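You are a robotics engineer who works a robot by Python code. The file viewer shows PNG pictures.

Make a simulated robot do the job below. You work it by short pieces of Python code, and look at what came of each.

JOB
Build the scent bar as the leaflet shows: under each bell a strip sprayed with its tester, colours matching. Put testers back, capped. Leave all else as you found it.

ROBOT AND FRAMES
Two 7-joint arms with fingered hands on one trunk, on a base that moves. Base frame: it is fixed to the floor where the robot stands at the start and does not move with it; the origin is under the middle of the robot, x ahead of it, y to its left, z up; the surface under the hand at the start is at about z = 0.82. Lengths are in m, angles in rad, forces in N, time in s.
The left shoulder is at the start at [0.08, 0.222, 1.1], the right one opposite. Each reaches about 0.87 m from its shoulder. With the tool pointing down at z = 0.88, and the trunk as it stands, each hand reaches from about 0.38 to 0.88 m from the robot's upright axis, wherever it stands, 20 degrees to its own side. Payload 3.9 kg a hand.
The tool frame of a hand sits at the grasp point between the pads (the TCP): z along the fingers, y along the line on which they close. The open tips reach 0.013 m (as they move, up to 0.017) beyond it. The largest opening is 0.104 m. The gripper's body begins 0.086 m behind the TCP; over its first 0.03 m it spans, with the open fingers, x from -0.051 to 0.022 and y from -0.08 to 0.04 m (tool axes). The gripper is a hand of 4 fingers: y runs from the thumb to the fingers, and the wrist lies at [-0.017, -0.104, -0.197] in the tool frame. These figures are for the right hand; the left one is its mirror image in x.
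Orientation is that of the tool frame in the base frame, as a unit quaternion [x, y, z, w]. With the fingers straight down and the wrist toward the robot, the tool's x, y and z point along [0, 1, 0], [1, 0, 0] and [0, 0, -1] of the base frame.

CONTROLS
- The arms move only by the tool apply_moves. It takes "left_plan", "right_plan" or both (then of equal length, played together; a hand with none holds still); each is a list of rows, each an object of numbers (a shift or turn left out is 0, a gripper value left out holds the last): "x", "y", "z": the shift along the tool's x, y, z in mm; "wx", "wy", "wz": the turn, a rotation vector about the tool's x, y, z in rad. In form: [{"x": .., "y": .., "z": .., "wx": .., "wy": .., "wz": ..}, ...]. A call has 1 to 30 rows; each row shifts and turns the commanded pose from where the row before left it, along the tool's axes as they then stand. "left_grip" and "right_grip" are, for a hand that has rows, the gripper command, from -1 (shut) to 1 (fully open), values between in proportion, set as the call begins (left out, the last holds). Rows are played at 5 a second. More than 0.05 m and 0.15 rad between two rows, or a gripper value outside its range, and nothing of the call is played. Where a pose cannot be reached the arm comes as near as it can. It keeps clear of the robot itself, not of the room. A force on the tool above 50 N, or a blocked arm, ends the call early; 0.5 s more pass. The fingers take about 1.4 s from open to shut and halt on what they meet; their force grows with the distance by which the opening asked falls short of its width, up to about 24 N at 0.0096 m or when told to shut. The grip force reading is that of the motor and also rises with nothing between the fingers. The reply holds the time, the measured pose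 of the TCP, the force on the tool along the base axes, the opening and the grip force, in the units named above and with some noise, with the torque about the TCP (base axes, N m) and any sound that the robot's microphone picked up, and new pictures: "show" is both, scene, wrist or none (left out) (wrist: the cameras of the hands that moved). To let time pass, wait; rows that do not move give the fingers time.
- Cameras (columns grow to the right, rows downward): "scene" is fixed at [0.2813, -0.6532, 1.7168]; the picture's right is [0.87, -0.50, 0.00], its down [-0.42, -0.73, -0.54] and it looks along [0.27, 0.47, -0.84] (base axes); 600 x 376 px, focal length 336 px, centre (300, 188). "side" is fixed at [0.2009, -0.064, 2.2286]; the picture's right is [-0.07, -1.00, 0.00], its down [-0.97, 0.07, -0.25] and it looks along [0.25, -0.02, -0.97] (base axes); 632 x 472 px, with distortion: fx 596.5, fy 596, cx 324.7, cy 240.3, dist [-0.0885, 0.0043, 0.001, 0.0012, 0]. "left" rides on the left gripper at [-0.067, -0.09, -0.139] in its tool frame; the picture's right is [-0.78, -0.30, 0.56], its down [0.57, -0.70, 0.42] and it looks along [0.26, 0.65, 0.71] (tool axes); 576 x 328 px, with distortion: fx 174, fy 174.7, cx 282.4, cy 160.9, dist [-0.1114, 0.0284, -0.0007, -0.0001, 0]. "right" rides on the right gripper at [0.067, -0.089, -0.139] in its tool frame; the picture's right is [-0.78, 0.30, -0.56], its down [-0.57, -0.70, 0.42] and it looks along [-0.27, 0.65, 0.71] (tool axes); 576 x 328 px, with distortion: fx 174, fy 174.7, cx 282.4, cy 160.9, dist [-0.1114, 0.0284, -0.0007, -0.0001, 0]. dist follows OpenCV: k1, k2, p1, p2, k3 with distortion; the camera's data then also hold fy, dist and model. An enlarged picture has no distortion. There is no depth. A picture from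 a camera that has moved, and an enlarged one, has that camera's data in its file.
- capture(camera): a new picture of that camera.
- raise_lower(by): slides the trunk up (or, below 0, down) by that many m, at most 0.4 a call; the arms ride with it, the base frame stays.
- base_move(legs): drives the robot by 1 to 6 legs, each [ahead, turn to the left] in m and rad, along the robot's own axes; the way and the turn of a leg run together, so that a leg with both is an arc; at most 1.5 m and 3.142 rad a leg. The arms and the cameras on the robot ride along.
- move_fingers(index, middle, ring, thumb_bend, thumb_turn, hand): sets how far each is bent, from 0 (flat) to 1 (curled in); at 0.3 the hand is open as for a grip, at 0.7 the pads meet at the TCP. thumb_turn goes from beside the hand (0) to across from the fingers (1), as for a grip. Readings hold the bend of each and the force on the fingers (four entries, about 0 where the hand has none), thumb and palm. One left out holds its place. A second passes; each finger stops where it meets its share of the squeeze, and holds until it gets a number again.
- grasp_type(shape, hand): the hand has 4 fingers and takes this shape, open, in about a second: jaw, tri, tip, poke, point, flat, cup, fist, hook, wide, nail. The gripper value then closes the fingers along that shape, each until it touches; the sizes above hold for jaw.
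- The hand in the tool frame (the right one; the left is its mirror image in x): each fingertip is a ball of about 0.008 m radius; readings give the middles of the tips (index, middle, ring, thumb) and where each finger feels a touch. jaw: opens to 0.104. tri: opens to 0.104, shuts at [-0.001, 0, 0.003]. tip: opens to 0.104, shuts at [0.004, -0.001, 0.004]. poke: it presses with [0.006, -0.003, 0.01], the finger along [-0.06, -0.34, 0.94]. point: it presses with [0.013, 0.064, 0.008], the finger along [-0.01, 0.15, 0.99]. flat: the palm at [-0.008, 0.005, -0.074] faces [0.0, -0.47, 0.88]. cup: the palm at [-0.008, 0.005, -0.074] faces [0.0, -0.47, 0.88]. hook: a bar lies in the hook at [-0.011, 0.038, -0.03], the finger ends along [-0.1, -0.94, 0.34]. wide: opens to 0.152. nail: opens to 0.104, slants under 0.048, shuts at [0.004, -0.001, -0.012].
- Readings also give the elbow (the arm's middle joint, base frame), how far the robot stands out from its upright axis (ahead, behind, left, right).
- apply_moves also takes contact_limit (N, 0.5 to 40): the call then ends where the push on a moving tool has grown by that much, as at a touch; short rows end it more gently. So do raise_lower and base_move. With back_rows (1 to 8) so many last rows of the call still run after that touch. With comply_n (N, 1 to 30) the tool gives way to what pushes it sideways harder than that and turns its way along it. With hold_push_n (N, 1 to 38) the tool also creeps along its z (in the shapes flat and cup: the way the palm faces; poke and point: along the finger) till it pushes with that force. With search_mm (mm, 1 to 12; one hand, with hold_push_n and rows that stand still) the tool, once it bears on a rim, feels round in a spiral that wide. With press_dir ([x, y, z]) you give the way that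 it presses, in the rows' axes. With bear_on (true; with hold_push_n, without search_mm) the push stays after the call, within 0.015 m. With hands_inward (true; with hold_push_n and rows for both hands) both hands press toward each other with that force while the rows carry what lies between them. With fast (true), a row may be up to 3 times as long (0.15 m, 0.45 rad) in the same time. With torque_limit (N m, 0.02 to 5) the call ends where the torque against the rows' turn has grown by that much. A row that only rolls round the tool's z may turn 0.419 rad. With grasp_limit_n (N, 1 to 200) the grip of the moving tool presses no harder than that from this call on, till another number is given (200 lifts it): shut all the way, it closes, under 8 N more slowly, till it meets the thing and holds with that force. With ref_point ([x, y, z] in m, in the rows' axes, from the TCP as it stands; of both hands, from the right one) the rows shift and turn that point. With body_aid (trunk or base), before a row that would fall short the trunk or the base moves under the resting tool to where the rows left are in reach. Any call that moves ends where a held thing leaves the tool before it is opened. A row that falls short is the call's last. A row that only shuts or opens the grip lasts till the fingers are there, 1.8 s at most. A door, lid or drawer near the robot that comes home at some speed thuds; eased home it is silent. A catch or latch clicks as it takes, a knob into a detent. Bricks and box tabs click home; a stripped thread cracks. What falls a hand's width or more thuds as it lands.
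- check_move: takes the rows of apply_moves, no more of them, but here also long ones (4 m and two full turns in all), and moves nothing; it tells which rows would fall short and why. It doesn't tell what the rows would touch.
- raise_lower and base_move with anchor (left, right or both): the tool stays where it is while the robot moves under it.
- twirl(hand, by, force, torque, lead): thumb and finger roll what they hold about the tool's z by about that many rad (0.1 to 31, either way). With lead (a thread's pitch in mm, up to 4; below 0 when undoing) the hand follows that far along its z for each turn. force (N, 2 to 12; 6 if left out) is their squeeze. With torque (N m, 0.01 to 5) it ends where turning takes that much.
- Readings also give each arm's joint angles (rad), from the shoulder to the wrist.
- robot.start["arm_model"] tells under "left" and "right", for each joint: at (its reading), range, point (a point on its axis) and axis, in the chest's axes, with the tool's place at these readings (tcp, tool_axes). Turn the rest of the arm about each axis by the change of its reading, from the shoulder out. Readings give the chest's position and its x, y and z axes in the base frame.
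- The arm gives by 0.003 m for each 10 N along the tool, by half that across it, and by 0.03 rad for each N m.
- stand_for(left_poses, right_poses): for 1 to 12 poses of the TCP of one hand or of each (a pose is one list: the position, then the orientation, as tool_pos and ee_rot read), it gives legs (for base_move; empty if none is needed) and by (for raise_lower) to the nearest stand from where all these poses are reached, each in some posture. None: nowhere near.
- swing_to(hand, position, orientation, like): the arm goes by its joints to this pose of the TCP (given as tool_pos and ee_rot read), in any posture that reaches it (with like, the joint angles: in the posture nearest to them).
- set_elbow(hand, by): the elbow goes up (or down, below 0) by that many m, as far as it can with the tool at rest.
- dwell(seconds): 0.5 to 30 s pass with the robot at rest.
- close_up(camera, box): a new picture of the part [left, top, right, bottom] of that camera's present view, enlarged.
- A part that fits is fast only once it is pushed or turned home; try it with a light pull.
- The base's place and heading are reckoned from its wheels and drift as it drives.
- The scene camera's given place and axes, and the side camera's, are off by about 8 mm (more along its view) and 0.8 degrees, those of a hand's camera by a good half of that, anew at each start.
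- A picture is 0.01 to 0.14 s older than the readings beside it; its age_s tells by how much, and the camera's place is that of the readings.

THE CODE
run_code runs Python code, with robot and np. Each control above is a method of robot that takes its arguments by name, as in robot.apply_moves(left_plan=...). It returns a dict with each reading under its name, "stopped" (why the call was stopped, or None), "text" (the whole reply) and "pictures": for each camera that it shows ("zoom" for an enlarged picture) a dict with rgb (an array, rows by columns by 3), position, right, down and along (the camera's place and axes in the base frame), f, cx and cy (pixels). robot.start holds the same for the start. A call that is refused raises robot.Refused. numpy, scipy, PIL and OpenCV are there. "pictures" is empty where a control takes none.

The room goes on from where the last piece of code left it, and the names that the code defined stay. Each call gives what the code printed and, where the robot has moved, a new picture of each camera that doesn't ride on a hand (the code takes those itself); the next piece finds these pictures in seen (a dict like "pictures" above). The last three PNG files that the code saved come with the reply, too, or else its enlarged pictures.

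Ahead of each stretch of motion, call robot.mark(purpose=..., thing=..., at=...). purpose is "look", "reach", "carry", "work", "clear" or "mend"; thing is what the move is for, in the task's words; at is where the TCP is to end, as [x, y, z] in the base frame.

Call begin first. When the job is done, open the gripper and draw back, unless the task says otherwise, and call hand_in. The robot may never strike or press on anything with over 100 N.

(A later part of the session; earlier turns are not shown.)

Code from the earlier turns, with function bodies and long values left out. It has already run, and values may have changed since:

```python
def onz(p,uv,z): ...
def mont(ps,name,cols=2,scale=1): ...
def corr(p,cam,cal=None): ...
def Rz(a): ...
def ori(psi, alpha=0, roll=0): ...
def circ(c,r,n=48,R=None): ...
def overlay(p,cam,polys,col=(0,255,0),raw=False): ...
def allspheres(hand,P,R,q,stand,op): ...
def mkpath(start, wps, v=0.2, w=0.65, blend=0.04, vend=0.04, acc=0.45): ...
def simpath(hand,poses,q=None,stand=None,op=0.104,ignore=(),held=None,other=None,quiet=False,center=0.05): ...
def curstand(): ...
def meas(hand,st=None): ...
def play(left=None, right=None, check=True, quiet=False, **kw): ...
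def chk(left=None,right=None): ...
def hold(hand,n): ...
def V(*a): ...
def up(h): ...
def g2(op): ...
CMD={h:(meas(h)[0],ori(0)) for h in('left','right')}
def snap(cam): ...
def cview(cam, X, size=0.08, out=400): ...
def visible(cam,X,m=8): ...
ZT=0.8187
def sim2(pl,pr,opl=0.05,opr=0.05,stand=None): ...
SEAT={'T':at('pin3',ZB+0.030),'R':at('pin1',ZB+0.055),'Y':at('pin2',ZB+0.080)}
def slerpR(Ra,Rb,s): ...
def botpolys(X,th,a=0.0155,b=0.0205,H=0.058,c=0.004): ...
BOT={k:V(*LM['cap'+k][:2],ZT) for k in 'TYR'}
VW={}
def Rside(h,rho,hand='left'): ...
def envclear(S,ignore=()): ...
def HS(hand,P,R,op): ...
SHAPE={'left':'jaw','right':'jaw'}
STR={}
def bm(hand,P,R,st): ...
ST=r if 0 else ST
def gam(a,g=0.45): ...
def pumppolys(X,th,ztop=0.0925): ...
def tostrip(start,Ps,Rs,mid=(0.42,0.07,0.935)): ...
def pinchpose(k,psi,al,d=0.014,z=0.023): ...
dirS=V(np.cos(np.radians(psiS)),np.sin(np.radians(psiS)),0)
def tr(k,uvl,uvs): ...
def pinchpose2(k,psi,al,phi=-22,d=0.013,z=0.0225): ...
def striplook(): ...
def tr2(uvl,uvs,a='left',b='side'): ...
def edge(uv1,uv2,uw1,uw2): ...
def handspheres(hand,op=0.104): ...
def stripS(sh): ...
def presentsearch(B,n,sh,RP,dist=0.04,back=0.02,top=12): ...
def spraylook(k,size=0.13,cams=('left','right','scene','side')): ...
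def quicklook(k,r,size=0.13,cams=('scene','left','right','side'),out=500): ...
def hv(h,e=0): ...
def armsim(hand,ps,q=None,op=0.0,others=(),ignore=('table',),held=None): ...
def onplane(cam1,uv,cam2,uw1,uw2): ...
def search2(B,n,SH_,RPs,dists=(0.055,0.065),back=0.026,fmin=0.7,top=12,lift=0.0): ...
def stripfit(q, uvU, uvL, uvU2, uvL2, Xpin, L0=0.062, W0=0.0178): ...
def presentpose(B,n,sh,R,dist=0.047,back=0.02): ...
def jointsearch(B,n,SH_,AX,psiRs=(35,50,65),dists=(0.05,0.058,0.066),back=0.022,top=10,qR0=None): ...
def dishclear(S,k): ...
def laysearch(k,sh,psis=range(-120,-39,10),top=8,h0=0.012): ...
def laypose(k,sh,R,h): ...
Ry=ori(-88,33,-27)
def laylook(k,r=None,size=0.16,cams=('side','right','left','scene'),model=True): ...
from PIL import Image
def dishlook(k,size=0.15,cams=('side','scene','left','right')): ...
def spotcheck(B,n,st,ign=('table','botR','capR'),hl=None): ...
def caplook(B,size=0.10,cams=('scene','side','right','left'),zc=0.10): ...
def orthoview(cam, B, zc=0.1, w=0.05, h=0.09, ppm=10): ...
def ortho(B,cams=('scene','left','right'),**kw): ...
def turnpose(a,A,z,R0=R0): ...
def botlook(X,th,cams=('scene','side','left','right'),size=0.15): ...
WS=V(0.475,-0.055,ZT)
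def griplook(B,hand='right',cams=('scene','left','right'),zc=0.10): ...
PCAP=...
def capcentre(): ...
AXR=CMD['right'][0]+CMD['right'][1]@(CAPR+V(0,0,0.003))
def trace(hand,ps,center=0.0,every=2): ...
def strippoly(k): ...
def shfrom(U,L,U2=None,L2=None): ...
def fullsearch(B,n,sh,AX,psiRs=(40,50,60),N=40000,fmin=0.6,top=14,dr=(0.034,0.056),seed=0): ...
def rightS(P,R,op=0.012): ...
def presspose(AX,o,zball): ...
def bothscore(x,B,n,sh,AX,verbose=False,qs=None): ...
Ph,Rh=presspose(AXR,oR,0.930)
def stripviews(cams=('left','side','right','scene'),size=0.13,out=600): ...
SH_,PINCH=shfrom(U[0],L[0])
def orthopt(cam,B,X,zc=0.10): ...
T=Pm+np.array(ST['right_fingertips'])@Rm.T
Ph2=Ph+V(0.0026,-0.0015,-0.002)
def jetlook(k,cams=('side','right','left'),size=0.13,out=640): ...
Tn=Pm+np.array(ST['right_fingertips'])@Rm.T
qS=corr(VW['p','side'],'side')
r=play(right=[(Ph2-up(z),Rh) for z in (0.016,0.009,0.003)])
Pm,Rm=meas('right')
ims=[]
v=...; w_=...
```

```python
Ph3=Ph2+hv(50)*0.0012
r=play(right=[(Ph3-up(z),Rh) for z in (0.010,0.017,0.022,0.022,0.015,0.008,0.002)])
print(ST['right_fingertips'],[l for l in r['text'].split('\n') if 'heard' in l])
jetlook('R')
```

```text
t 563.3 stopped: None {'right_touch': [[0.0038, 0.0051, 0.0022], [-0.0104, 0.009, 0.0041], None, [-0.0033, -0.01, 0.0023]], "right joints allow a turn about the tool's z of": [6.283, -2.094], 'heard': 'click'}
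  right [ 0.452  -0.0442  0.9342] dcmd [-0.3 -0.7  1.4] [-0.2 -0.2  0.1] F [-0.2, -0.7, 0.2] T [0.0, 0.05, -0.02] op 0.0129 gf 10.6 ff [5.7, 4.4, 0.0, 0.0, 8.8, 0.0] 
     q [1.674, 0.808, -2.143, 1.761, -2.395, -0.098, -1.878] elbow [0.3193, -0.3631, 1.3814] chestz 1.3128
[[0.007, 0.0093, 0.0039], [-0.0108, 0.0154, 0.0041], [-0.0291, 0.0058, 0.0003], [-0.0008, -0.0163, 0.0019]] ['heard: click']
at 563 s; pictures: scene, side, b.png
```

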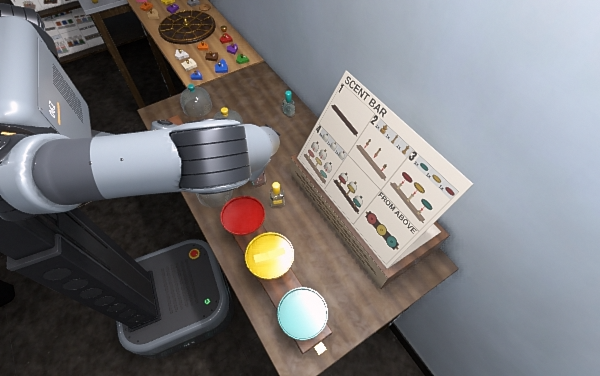

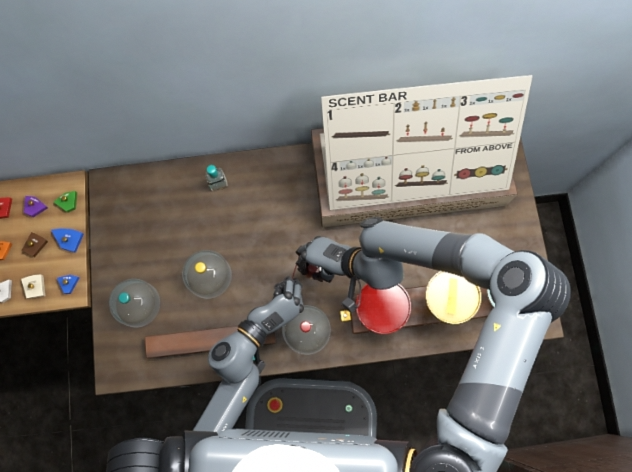

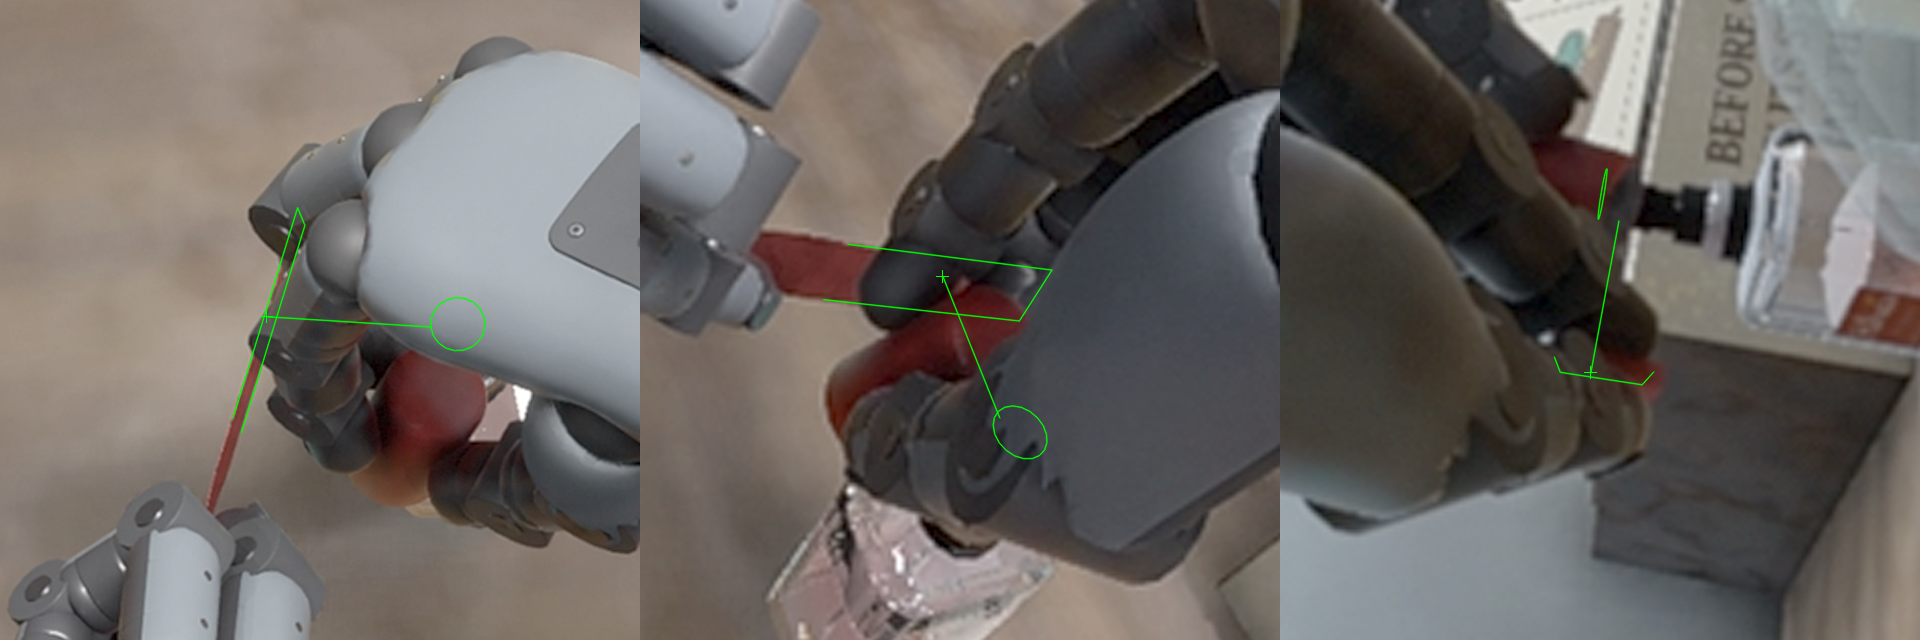

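```python
res=laysearch('R',SH_,psis=range(-110,-29,10),top=10,h0=0.014)
```

```text
(-110, 50, -15, 0.024, 0.83, -0.28, 0.002, 0.019, 'capR') m 0.92 arm 0.019 capR [ 0.37  -0.176  0.936]
(-50, 50, -15, 0.024, 0.83, -0.28, 0.002, 0.032, 'knobR') m 0.43 arm 0.032 knobR [ 0.345 -0.185  0.936]
(-110, 45, -5, 0.02, 0.71, -0.3, 0.001, 0.035, 'capR') m 0.97 arm 0.035 capR [ 0.368 -0.176  0.933]
(-100, 45, -5, 0.02, 0.71, -0.3, 0.001, 0.034, 'knobR') m 0.92 arm 0.027 bellR [ 0.364 -0.176  0.933]
(-50, 45, -5, 0.02, 0.71, -0.3, 0.001, 0.046, 'knobR') m 0.41 arm 0.046 knobR [ 0.344 -0.186  0.933]
(-110, 50, -10, 0.024, 0.79, -0.25, 0.002, 0.023, 'capR') m 0.94 arm 0.023 capR [ 0.369 -0.176  0.936]
(-100, 50, -10, 0.024, 0.79, -0.25, 0.002, 0.029, 'knobR') m 0.98 arm 0.015 bellR [ 0.365 -0.175  0.936]
(-60, 50, -10, 0.024, 0.79, -0.25, 0.002, 0.018, 'knobR') m 0.43 arm 0.018 knobR [ 0.348 -0.182  0.936]
(-110, 45, 0, 0.02, 0.66, -0.26, 0.002, 0.035, 'knobR') m 0.99 arm 0.035 knobR [ 0.367 -0.176  0.933]
(-100, 45, 0, 0.02, 0.66, -0.26, 0.002, 0.029, 'knobR') m 0.89 arm 0.028 bellR [ 0.363 -0.176  0.933]
at 563 s; pictures: none, as the robot has not moved
```

```python
def laypose2(k,sh,R,h,bias=18,rad=0.026):
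    t=R@sh['t']; t[2]=0; t/=np.linalg.norm(t); t=Rz(np.radians(bias))@t
    return V(SEAT[k][0],SEAT[k][1],SEAT[k][2]+0.016+h)-t*rad-R@PINCH,R
st=curstand()
for o in ((-55,45,-14),(-60,44,-12),(-65,43,-12),(-70,42,-12),(-80,42,-12),(-55,42,-10)):
    R=ori(*o); P,_=laypose2('R',SH_,R,0.022)
    S=HS('left',P,R,0.012); b=bm('left',P,R,st)
    print(o,'t',np.round(R@SH_['t'],2),'nz %.2f'%(R@SH_['n'])[2],'dish %.4f'%dishclear(S,'R'),'env %.3f %s'%envclear(S,('dishR','postM')),'m %.2f'%b[0],'arm %.3f %s'%envclear(allspheres('left',P,R,b[1],st,0.012),('dishR','postM')),P)
print('yellow ref',dishclear(HS('left',V(0.3675,-0.33,0.9569),Ry,0.0),'Y'))
```

```text
(-55, 45, -14) t [ 0.76 -0.54 -0.35] nz 0.78 dish 0.0029 env 0.033 knobR m 0.73 arm 0.011 bellR [ 0.3424 -0.1898  0.9343]
(-60, 44, -12) t [ 0.72 -0.6  -0.35] nz 0.76 dish 0.0036 env 0.030 knobR m 0.67 arm 0.014 bellR [ 0.3434 -0.1883  0.9345]
(-65, 43, -12) t [ 0.66 -0.66 -0.37] nz 0.75 dish 0.0042 env 0.028 knobR m 0.77 arm 0.013 bellR [ 0.3448 -0.1864  0.9345]
(-70, 42, -12) t [ 0.59 -0.71 -0.38] nz 0.75 dish 0.0048 env 0.029 knobR m 0.78 arm 0.013 bellR [ 0.3462 -0.1847  0.9346]
(-80, 42, -12) t [ 0.46 -0.8  -0.38] nz 0.75 dish 0.0048 env 0.031 knobR m 0.85 arm 0.012 bellR [ 0.3495 -0.1817  0.9346]
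(-55, 42, -10) t [ 0.77 -0.52 -0.37] nz 0.73 dish 0.0050 env 0.042 knobR m 0.40 arm 0.042 knobR [ 0.3422 -0.1907  0.9347]
yellow ref 0.008776001688739384
at 563 s; pictures: none, as the robot has not moved
```

```python
Rl=ori(-60,40,-12); Pl,_=laypose2('R',SH_,Rl,0.027); print(Rl@SH_['t'],dishclear(HS('left',Pl,Rl,0.012),'R'))
P0,R0=CMD['left']; Q0,S0=CMD['right']
pl=hold('left',3)+mkpath(CMD['left'],[(P0+V(-0.004,0.012,0.03),R0),(P0+V(-0.02,0.0,0.085),slerpR(R0,Rl,0.25)),(V(0.37,-0.13,1.01),slerpR(R0,Rl,0.85)),(Pl+up(0.03),Rl)],v=0.14,blend=0.025)
for park,ps in (((0.53,-0.30,1.0),-5),((0.52,-0.36,1.0),-15),((0.55,-0.2,1.0),20),((0.55,-0.25,1.0),20),((0.55,-0.25,1.0),40),((0.54,-0.3,1.0),20)):
    pr=mkpath(CMD['right'],[(Q0+up(0.035),S0),(Q0+V(0.04,-0.08,0.065),slerpR(S0,ori(ps),0.4)),(V(*park),ori(ps))],v=0.2,blend=0.02)
    print(park,ps); simpath('right',pr,op=0.012,center=0); sim2(pl+[(Pl,Rl)],pr,0,0.012); chk(right=pr)
simpath('left',pl+[(Pl,Rl)],op=0.0,center=0,held=stripS(SH_)); chk(left=pl+[(Pl+up(0.015),Rl),(Pl,Rl)])
```

```text
[ 0.6972 -0.5869 -0.4117] 0.010853127272568982
(0.53, -0.3, 1.0) -5
right rows 11 ikerr 0.000 margin 0.11 self 0.128 dq 0.08 elbowz 1.40 [(16, 'capR', 0, 'hand')] q [ 2.01  1.14 -2.46  1.84 -2.12  0.41 -1.67]
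arms apart 0.023 at row 0
check: every row is in reach
(0.52, -0.36, 1.0) -15
right rows 13 ikerr 0.000 margin 0.13 self 0.129 dq 0.09 elbowz 1.40 [(16, 'capR', 0, 'hand')] q [ 1.97  1.3  -2.44  1.83 -2.1   0.49 -1.7 ]
arms apart 0.023 at row 0
check: every row is in reach
(0.55, -0.2, 1.0) 20
right rows 8 ikerr 0.001 margin 0.03 self 0.113 dq 0.62 elbowz 1.40 [(17, 'capR', 0, 'hand')] q [ 2.06  0.85 -2.54  1.71 -1.77  0.08 -2.11]
arms apart 0.023 at row 0
check: every row is in reach
(0.55, -0.25, 1.0) 20
right rows 9 ikerr 0.010 margin 0.03 self 0.121 dq 1.34 elbowz 1.40 [(17, 'capR', 0, 'hand')] q [ 1.86  1.16 -2.37  1.7  -1.36  0.16 -2.85]
arms apart 0.023 at row 0
check: right hand would fall short: row 8, 9 (row 8: joint 3 at its end (1 is at the shoulder); short by 0.016 m and 0.052 rad; another posture of the arm reaches the last pose; with body_aid the robot looks for a place from which the rows are in reach)
(0.55, -0.25, 1.0) 40
right rows 9 ikerr 0.004 margin 0.03 self 0.119 dq 0.18 elbowz 1.40 [(17, 'capR', 0, 'hand')] q [ 2.05  0.92 -2.54  1.7  -2.83 -0.19 -1.38]
arms apart 0.023 at row 0
check: every row is in reach
(0.54, -0.3, 1.0) 20
right rows 10 ikerr 0.030 margin 0.03 self 0.124 dq 0.49 elbowz 1.40 [(17, 'capR', 0, 'hand')] q [ 2.05  1.07 -2.54  1.83 -2.83  0.09 -1.18]
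arms apart 0.023 at row 0
check: right hand would fall short: row 8, 9 (row 8: joint 3, 5 at its end (1 is at the shoulder); short by 0.02 m and 0.052 rad; another posture of the arm reaches the last pose; with body_aid the robot looks for a place from which the rows are in reach)
left rows 16 ikerr 0.000 margin 0.28 self -0.005 dq 0.21 elbowz 1.04 [(-12, 'dishR', 15, 'held'), (7, 'postM', 15, 'held'), (22, 'botR', 0, 'held'), (27, 'capR', 0, 'held'), (33, 'bellR', 0, 'hand'), (33, 'knobR', 0, 'hand')] q [-0.07  0.41 -1.08  1.89 -0.48 -0.18  0.84]
check: every row is in reach
at 563 s; pictures: scene, side
```

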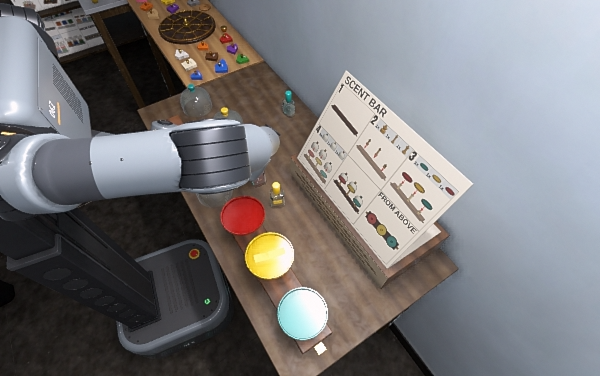

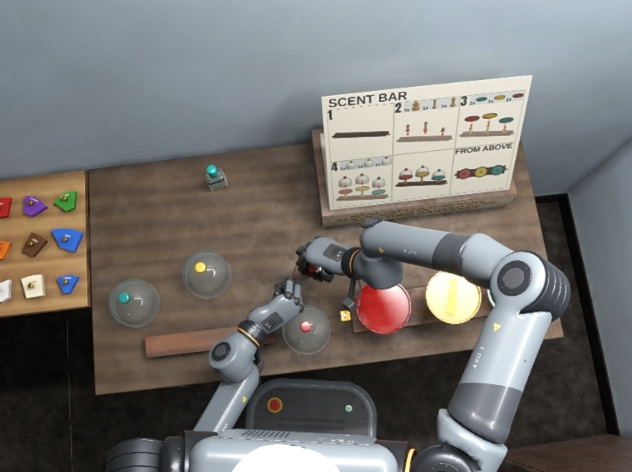

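```python
pr=mkpath(CMD['right'],[(Q0+up(0.035),S0),(Q0+V(0.04,-0.08,0.065),slerpR(S0,ori(-5),0.45)),(V(0.53,-0.28,1.0),ori(-5))],v=0.2,blend=0.02)
sim2(pl[5:]+[(Pl,Rl)],pr[5:],0,0.012); chk(right=pr,left=pl)
robot.mark(purpose='carry',thing='red strip',at=[float(x) for x in Pl])
r=play(left=pl,right=pr)
def laylook(k,size=0.16,cams=('side','right','left','scene'),model=True):
    ims=[]; Pm,Rm=meas('left'); w=np.cross(SH_['n'],SH_['t'])
    pol=np.array([Pm+Rm@(SH_['end']-SH_['t']*d+w*b) for d,b in((0.045,-0.009),(0,-0.009),(0,0.009),(0.045,0.009))])
    for cam in cams:
        snap(cam)
        if not visible(cam,SEAT[k]+up(0.03)): continue
        v=cview(cam,SEAT[k]+up(0.03),size,620); VW['p',cam]=v; w_=dict(v); w_['rgb']=gam(v['rgb'],0.8)
        ims.append(overlay(w_,cam,([pol] if model else [])+[circ(SEAT[k]+up(0.016),0.05,40)]))
    mont(ims,'b.png',3,1)
laylook('R'); print(ST['left_fingertips'])
```

```text
arms apart 0.106 at row 6
check: every row is in reach
t 566.6 stopped: None {'right_touch': [[0.0042, 0.0062, 0.004], [-0.0101, 0.0096, 0.004], None, [-0.0027, -0.0087, 0.0022]], "left joints allow a turn about the tool's z of": [3.84, -0.698], "right joints allow a turn about the tool's z of": [5.585, -0.175]}
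  left [ 0.3428 -0.1878  0.9677] dcmd [-0.9  0.6 -1.9] [ 0.5 -0.2  0. ] F [0.4, 0.8, -0.2] T [0.03, 0.02, 0.0] op 0.0 gf 2.3 ff [0.0, 0.0, 0.0, 0.0, 0.0, 0.1] 
     q [-0.031, 0.445, -1.107, 1.991, -0.414, -0.278, 0.806] elbow [0.1064, 0.3136, 1.0385] chestz 1.3129
  right [ 0.5283 -0.2816  1.0017] dcmd [-1.7 -1.6  1.7] [-0.5 -0.3  0.1] F [0.0, -0.3, 0.1] T [0.0, 0.0, -0.02] op 0.013 gf 11.1 ff [5.6, 4.4, 0.0, 0.0, 8.3, 0.0] 
     q [1.834, 1.25, -2.189, 1.873, -2.133, 0.574, -1.785] elbow [0.2293, -0.4448, 1.4336] chestz 1.3129
[[-0.0074, 0.0042, 0.0049], [0.0104, -0.0033, -0.0521], [0.0296, -0.0059, -0.0587], [0.0019, -0.0065, 0.0041]]
at 567 s; pictures: scene, side, b.png
```

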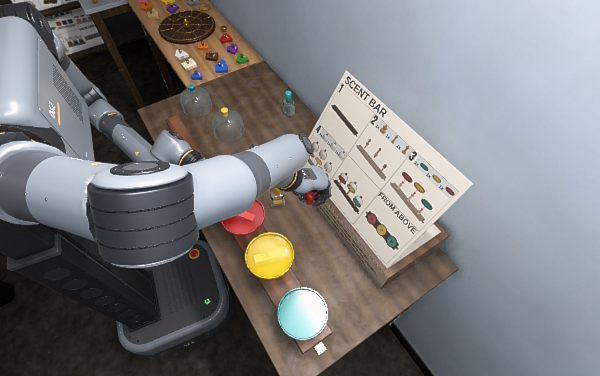

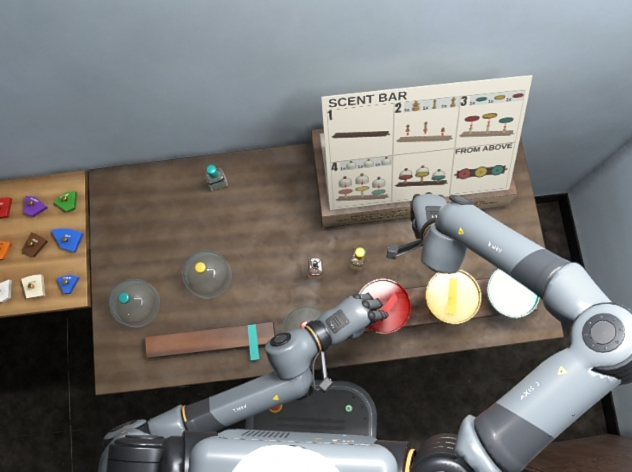

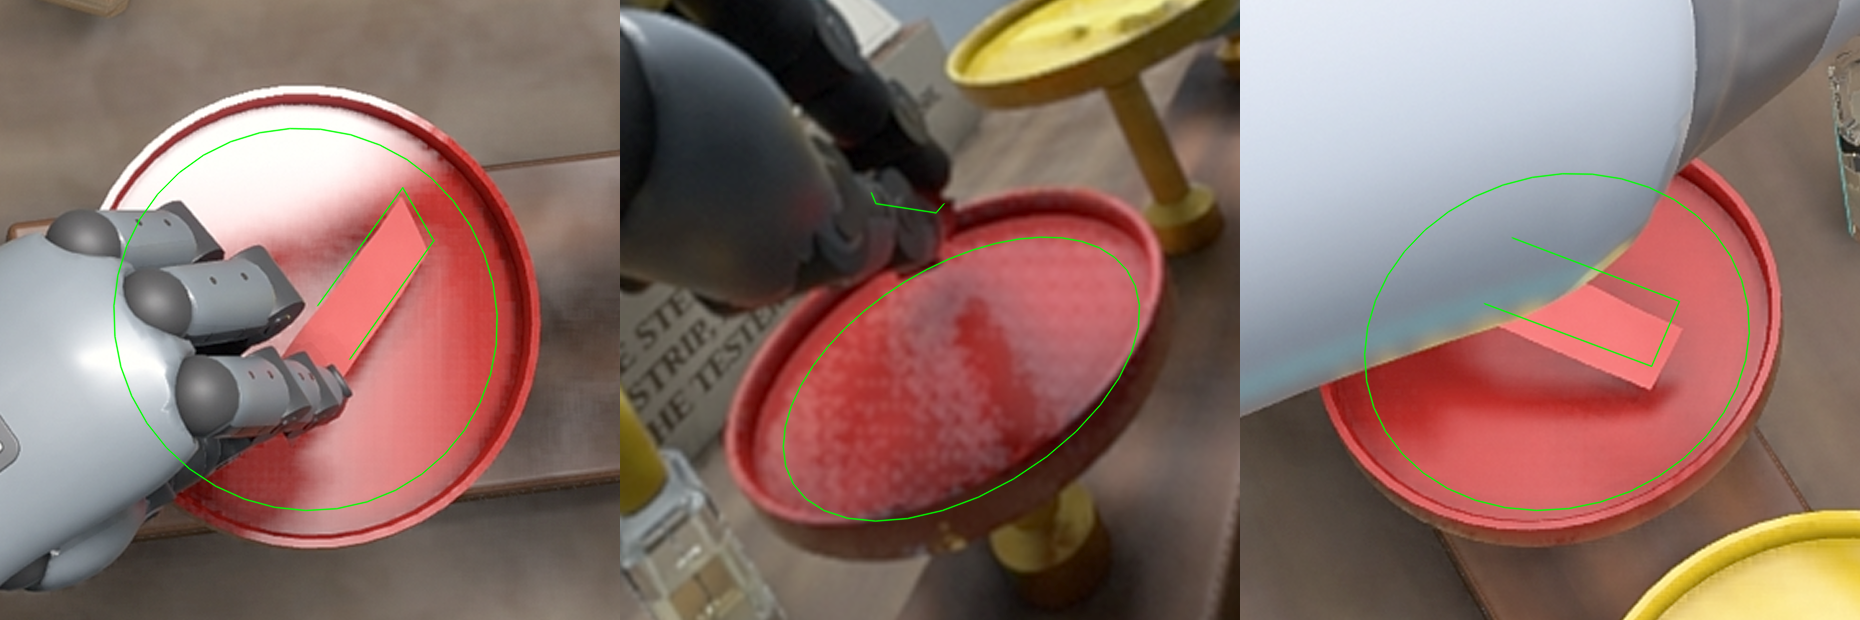

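```python
Pg=Pl+V(0.002,0,0.0005)
r=play(left=mkpath(CMD['left'],[(Pg,Rl)],v=0.04,vend=0.02),contact_limit=2.5)
if not r['stopped']:
    laylook('R',model=False); Image.open('b.png').save('a.png')
    robot.mark(purpose='clear',thing='red strip',at=[float(x) for x in Pg])
    r=play(left=hold('left',3),left_grip=g2(0.013))
laylook('R',model=False); print(ST['left_fingertips'])
```

```text
t 568.5 stopped: None {'right_touch': [[0.0044, 0.0062, 0.0031], [-0.0107, 0.011, 0.0036], None, [-0.0033, -0.0101, 0.0023]], "left joints allow a turn about the tool's z of": [3.84, -0.524]}
  left [ 0.3461 -0.1881  0.9372] dcmd [ 0.4  0.3 -2.9] [ 0.3 -0.2 -0.1] F [0.8, 0.4, 0.0] T [0.02, 0.0, -0.01] op 0.0 gf 2.5 ff [0.1, 0.0, 0.0, 0.0, 0.0, 0.0] 
     q [-0.075, 0.403, -1.077, 1.894, -0.435, -0.185, 0.782] elbow [0.0936, 0.3028, 1.0375] chestz 1.3129
t 569.9 stopped: None {'left_mean force': [0.13, -0.11, -0.05], 'right_mean force': [0.01, -0.15, -0.18], 'right_touch': [[0.0027, 0.0057, 0.0031], [-0.0093, 0.0095, 0.0039], None, [-0.003, -0.01, 0.0014]], "left joints allow a turn about the tool's z of": [3.84, -0.524]}
  left [ 0.3461 -0.1882  0.9373] dcmd [ 0.4  0.2 -2.8] [ 0.3 -0.2 -0.1] F [0.1, 0.1, 0.1] T [0.01, 0.02, -0.01] op 0.0128 gf 0.1 ff [0.0, 0.0, 0.1, 0.2, 0.0, 0.0] 
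     q [-0.075, 0.403, -1.077, 1.894, -0.435, -0.185, 0.782] elbow [0.0936, 0.3028, 1.0375] chestz 1.3129
[[-0.008, 0.014, 0.0047], [0.0111, -0.0037, -0.0458], [0.0301, -0.007, -0.054], [-0.0012, -0.0152, 0.0031]]
at 570 s; pictures: scene, side, a.png, b.png
```

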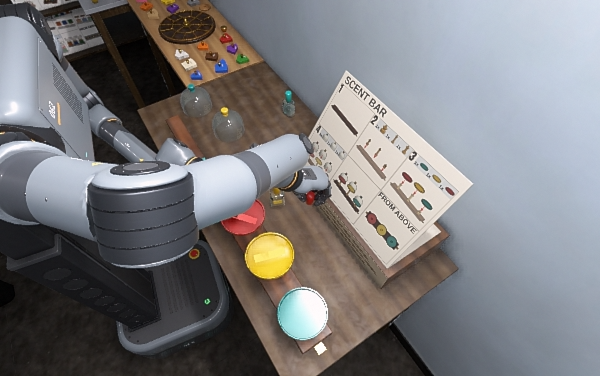

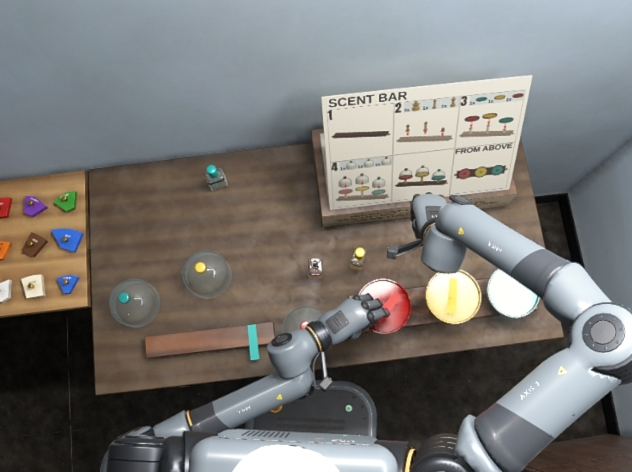

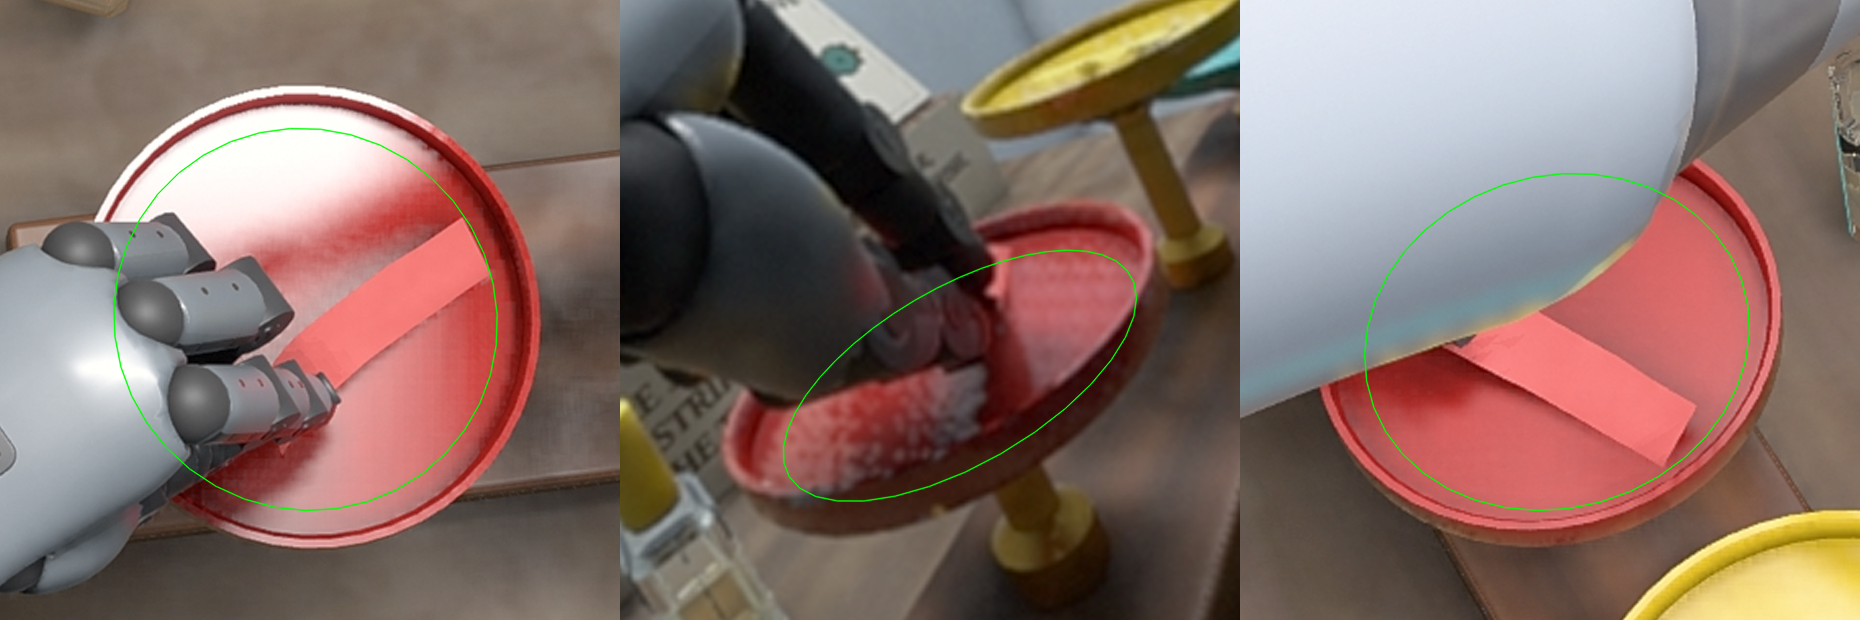

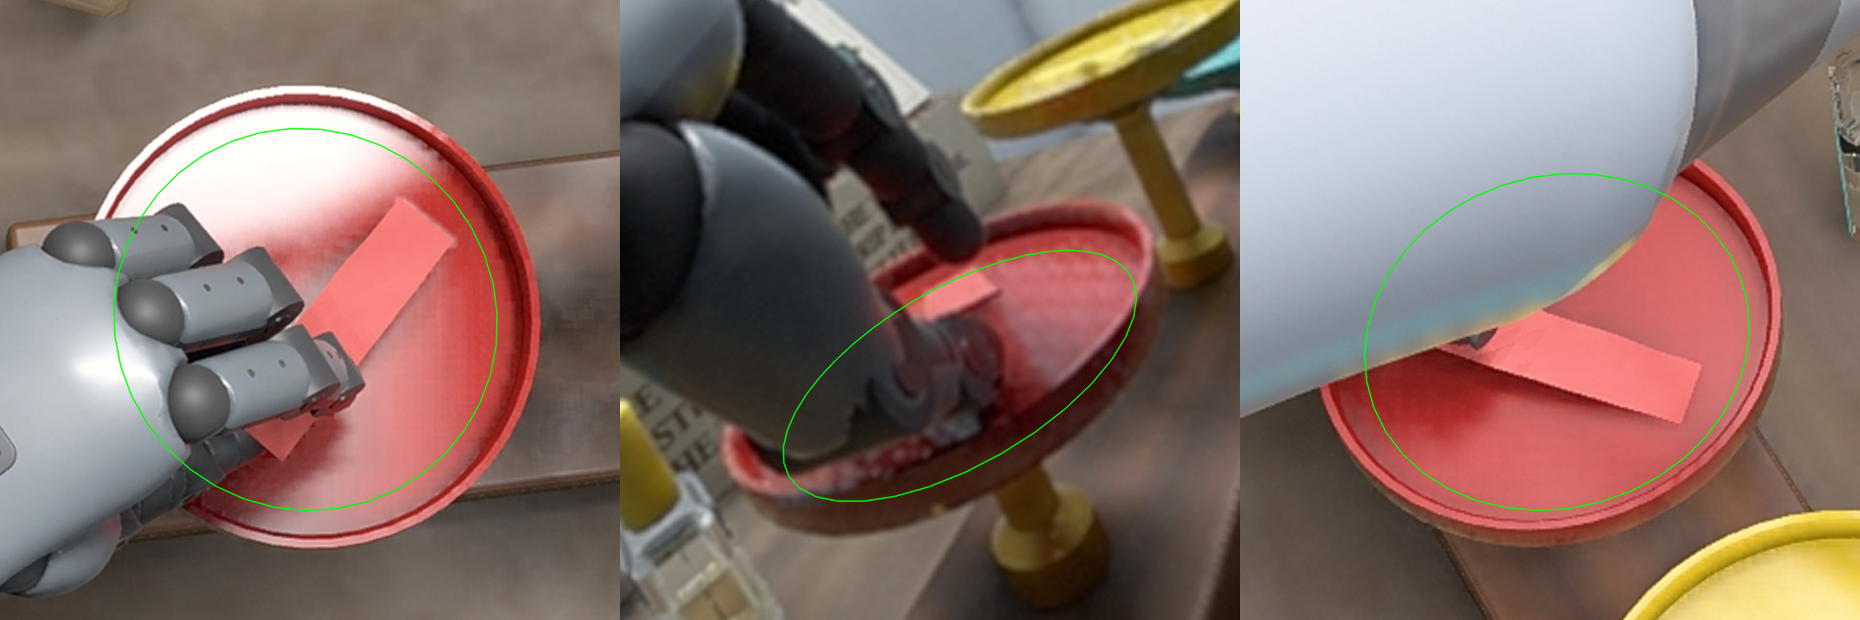

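```python
P0,R0=CMD['left']
pl=[(P0+hv(128)*a+up(b),R0) for a,b in ((0.004,0.003),(0.009,0.007),(0.015,0.012),(0.021,0.019),(0.028,0.028),(0.034,0.036))]
print([round(dishclear(HS('left',P-up(0.003),R,0.013),'R'),4) for P,R in pl])
robot.mark(purpose='clear',thing='red strip',at=[float(x) for x in pl[-1][0]])
r=play(left=pl)
laylook('R',model=False)
```

```text
[np.float64(0.0093), np.float64(0.0108), np.float64(0.0128), np.float64(0.0173), np.float64(0.0258), np.float64(0.0345)]
t 571.6 stopped: None {'right_touch': [[0.0045, 0.0063, 0.0031], [-0.0098, 0.0091, 0.003], None, [-0.0029, -0.0101, 0.0015]], "left joints allow a turn about the tool's z of": [3.84, -0.698]}
  left [ 0.3245 -0.1615  0.9734] dcmd [-0.2  0.1 -2.7] [ 0.4 -0.2  0. ] F [-0.6, 0.4, -0.5] T [0.03, 0.0, -0.01] op 0.0128 gf 0.2 ff [0.1, 0.0, 0.0, 0.0, 0.0, 0.0] 
     q [-0.113, 0.529, -1.1, 2.094, -0.435, -0.267, 0.792] elbow [0.0875, 0.3376, 1.0501] chestz 1.3129
at 572 s; pictures: scene, side, b.png
```

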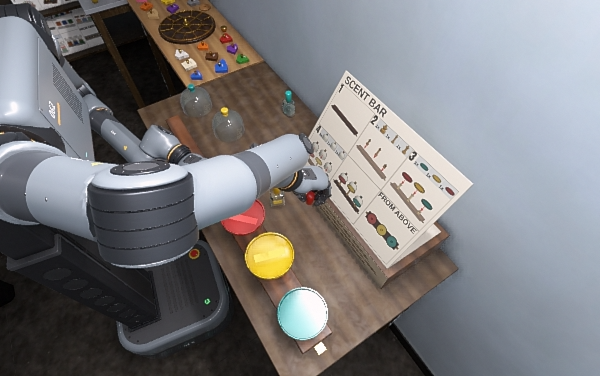

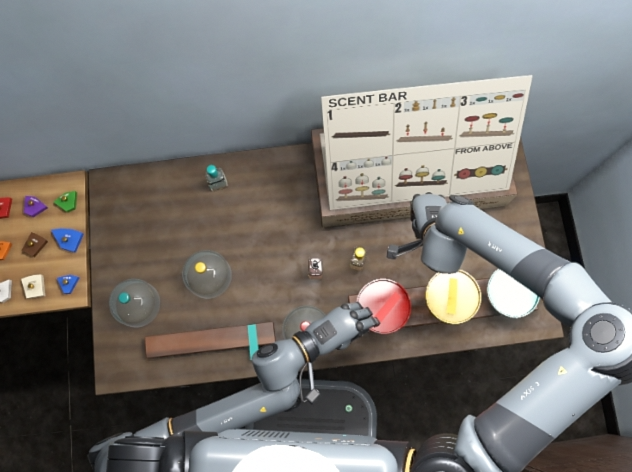

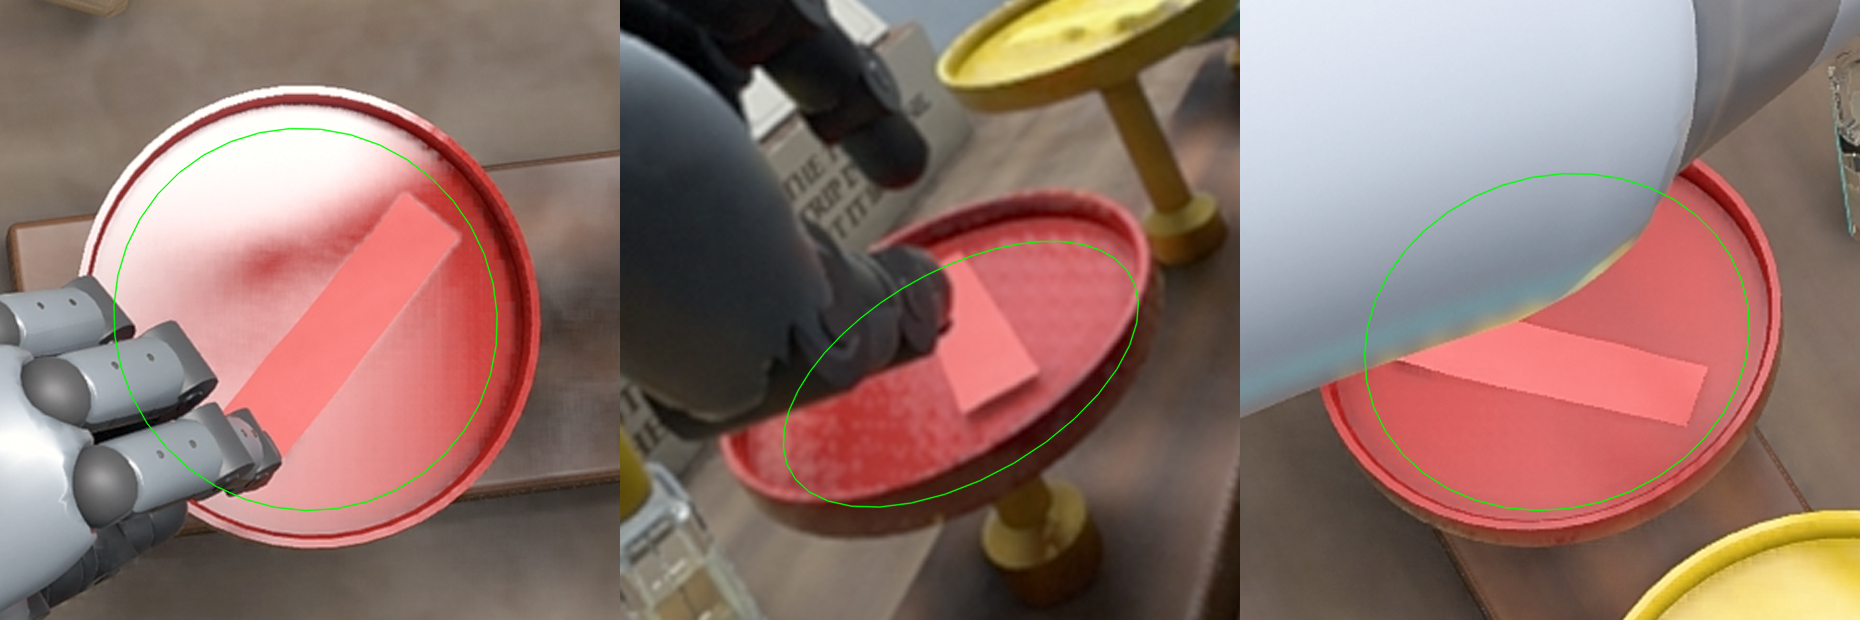

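```python
snap('side'); snap('left')
ims=[cview('side',SEAT['Y']+up(0.016),0.11,600)['rgb'],cview('scene',SEAT['Y']+up(0.016),0.11,600)['rgb'],cview('left',SEAT['Y']+up(0.016),0.11,600)['rgb']]
Image.fromarray(np.hstack(ims)).save('a.png')
SHR2=SH_; SHY={'end':V(0.0318,0.0383,0.0357),'t':V(0.4891,0.6897,0.534),'n':V(-0.7769,0.6228,-0.0928)}
st=curstand(); st24=(st[0],st[1],np.radians(-24),1.26)
IGN=('table','botR','capR','botT','capT')
def tryp(hand,P,R,st,op,ign=IGN):
    b=bm(hand,P,R,st)
    if not b: return None
    e=envclear(allspheres(hand,P,R,b[1],st,op),ign); return (round(float(b[0]),2),round(float(e[0]),3),e[1])
SHAPE['left']='tri'; B=BOT['T']
for s_ in (st,st24):
    for rho in (40,46):
        print('home grasp',rho,tryp('left',V(B[0],B[1],ZT+0.028),Rside(-76,rho),s_,0.06))
SHAPE['left']='tip'
Pp,Rp=pinchpose2('T',-35,50,-22,0.017,0.0238); print('teal strip',tryp('left',Pp,Rp,st,0.014),tryp('left',Pp-dirS*0.02+up(0.066),Rp,st,0.014))
for wx,wy in ((0.475,-0.055),(0.51,-0.04),(0.53,0.0),(0.55,0.03)):
    for n in (10,25,40):
        B=V(wx,wy,ZT); SHAPE['left']='tri'; g=tryp('left',V(wx,wy,ZT+0.028),Rside(n-90,46),st,0.06); SHAPE['left']='tip'
        p1=tryp('left',*presentpose(B,n,SHR2,ori(n-133,41,44),0.04,0.02),st,0); p2=tryp('left',*presentpose(B,n,SHY,ori(n-140,40,16),0.04,0.02),st,0)
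        pr_=tryp('right',*presspose(B,(n-33,8,16),0.914),st,0.012)
        print((wx,wy),n,'grasp',g,'pres',p1,p2,'press',pr_)
```

```text
home grasp 40 (1.18, 0.035, 'knobY')
home grasp 46 (1.16, 0.036, 'wall')
home grasp 40 (0.96, 0.02, 'bellY')
home grasp 46 (1.0, 0.011, 'bellY')
teal strip None None
(0.475, -0.055) 10 grasp (0.81, 0.011, 'bellR') pres (0.61, -0.009, 'bellY') (0.27, 0.035, 'bellY') press (0.61, 0.064, 'capY')
(0.475, -0.055) 25 grasp (0.06, -0.001, 'bellR') pres (0.99, -0.018, 'bellY') (0.74, 0.005, 'knobY') press (0.53, 0.065, 'bellR')
(0.475, -0.055) 40 grasp None pres (1.03, -0.015, 'bellY') (1.09, -0.016, 'knobY') press (0.48, 0.06, 'bellR')
(0.51, -0.04) 10 grasp (0.86, 0.018, 'bellR') pres (0.43, 0.022, 'bellY') None press (0.63, 0.061, 'lbox')
(0.51, -0.04) 25 grasp (0.61, -0.005, 'bellR') pres (0.88, -0.018, 'bellY') (0.59, 0.019, 'bellY') press (0.65, 0.059, 'lbox')
(0.51, -0.04) 40 grasp (0.27, 0.0, 'bellR') pres (1.0, -0.018, 'bellY') (1.0, -0.01, 'knobY') press (0.59, 0.058, 'lbox')
(0.53, 0.0) 10 grasp (0.85, 0.018, 'bellY') pres (0.2, 0.046, 'bellY') None press (0.62, 0.068, 'lbox')
(0.53, 0.0) 25 grasp (0.67, 0.012, 'bellR') pres (0.74, -0.007, 'bellY') (0.41, 0.031, 'bellY') press (0.79, 0.069, 'lbox')
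(0.53, 0.0) 40 grasp (0.16, 0.024, 'bellR') pres (1.11, -0.018, 'bellY') (0.87, 0.009, 'knobY') press (0.72, 0.072, 'lbox')
(0.55, 0.03) 10 grasp (0.88, -0.002, 'bellY') pres None None press (0.55, 0.086, 'lbox')
(0.55, 0.03) 25 grasp (0.73, 0.006, 'bellY') pres (0.61, 0.028, 'bellY') None press (0.69, 0.087, 'knobR')
(0.55, 0.03) 40 grasp (0.51, -0.0, 'bellR') pres (1.01, -0.012, 'bellY') (0.74, 0.023, 'bellY') press (0.82, 0.09, 'knobR')
at 572 s; pictures: a.png
```

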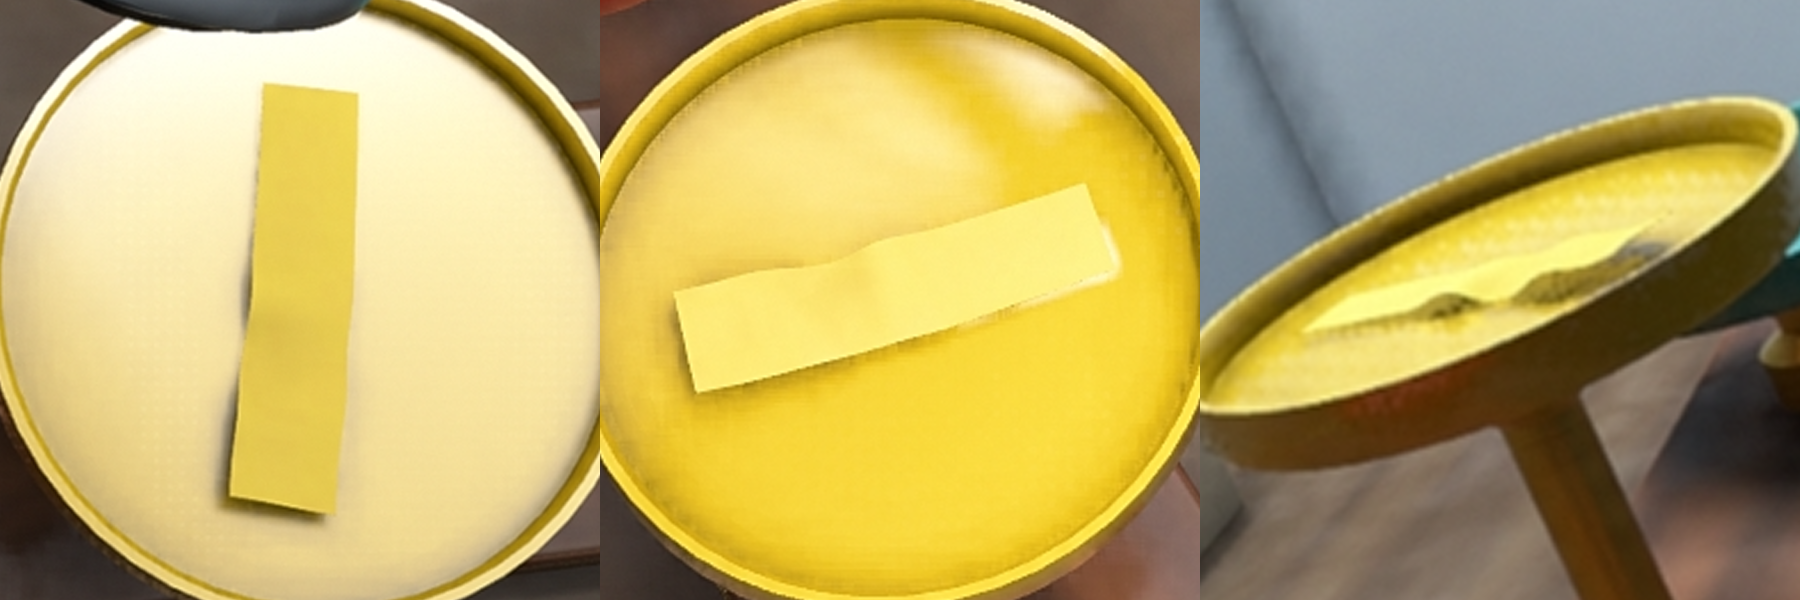

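```python
SHAPE['left']='tip'
STR['T']=(V(0.2691,0.0918,0.8435),V(0.3489,0.0968,0.8432))
for psi in (-40,-45,-50,-55,-60,-70):
    for al,phi in ((50,-22),(45,-22)):
        Pp,Rp=pinchpose2('T',psi,al,phi,0.017,0.0238); S=HS('left',Pp,Rp,0.014)
        print(psi,al,phi,tryp('left',Pp,Rp,st,0.014),tryp('left',Pp-hv(psi)*0.02+up(0.066),Rp,st,0.1),'table %.4f'%((S[0][:,2]-S[1]).min()-ZT))
SHAPE['left']='tri'; B=BOT['T']
for ps in (-100,-90,-77,-65):
    print(ps,tryp('left',V(B[0],B[1],0.908),ori(ps),st,0.042),tryp('left',V(B[0],B[1],0.908),ori(ps),st24,0.042),'work',tryp('left',V(WS[0],WS[1],0.908),ori(ps+69),st,0.042),tryp('left',V(WS[0],WS[1],0.908),ori(ps+69),st24,0.042))
```

```text
-40 50 -22 None None table 0.0049
-40 45 -22 None None table 0.0058
-45 50 -22 None None table 0.0049
-45 45 -22 None None table 0.0058
-50 50 -22 None None table 0.0049
-50 45 -22 None None table 0.0058
-55 50 -22 None (0.22, 0.06, 'rail') table 0.0049
-55 45 -22 None (0.17, 0.063, 'rail') table 0.0058
-60 50 -22 (0.52, 0.01, 'rail') (0.32, 0.056, 'rail') table 0.0049
-60 45 -22 (0.44, 0.009, 'rail') (0.24, 0.059, 'rail') table 0.0058
-70 50 -22 (0.62, 0.011, 'rail') (0.41, 0.049, 'rail') table 0.0049
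-70 45 -22 (0.56, 0.011, 'rail') (0.35, 0.052, 'rail') table 0.0058
-100 None (0.69, -0.002, 'wall') work (0.54, 0.051, 'botY') (0.17, 0.051, 'botY')
-90 None (0.85, 0.019, 'wall') work (0.57, 0.054, 'botY') (0.18, 0.054, 'botY')
-77 (0.72, 0.036, 'wall') (0.99, 0.036, 'wall') work (0.58, 0.056, 'bellR') (0.21, 0.056, 'bellR')
-65 (0.97, 0.034, 'wall') (1.13, 0.034, 'wall') work (0.47, 0.057, 'bellR') (0.25, 0.057, 'bellR')
at 572 s; pictures: none, as the robot has not moved
```

```python
SHAPE['left']='tip'
P0,R0=CMD['left']; Q0,S0=CMD['right']
LM1=(V(0.53,0.12,1.0),ori(-72,10,-5))
pl=mkpath(CMD['left'],[(P0+V(0.01,0.05,0.04),R0),LM1],v=0.22,blend=0.03)
CAPR=capcentre(); print(CAPR)
Rcap=PCAP[1]; Ph=V(AXR[0],AXR[1],0)-Rcap@(CAPR+V(0,0,0.003)); Ph[2]=0.951
pr=hold('right',3)+mkpath(CMD['right'],[(Ph+V(0.01,-0.06,0.04),Rcap),(Ph+up(0.015),Rcap),(Ph,Rcap)],v=0.18,blend=0.02)
simpath('left',pl,op=0.013,center=0); simpath('right',pr,op=0.012,center=0); sim2(pl,pr,0.013,0.012); chk(left=pl,right=pr)
```

```text
[-0.0065 -0.0007  0.    ]
left rows 11 ikerr 0.000 margin 0.19 self 0.012 dq 0.39 elbowz 1.06 [] q [ 1.64  1.35 -2.33  1.87  0.22  0.41  1.15]
right rows 12 ikerr 0.000 margin 0.38 self 0.117 dq 0.11 elbowz 1.38 [(25, 'capR', 11, 'hand')] q [ 1.7   0.62 -1.91  1.88 -2.35  1.03 -1.31]
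arms apart 0.103 at row 11
check: every row is in reach
at 572 s; pictures: scene, side
```

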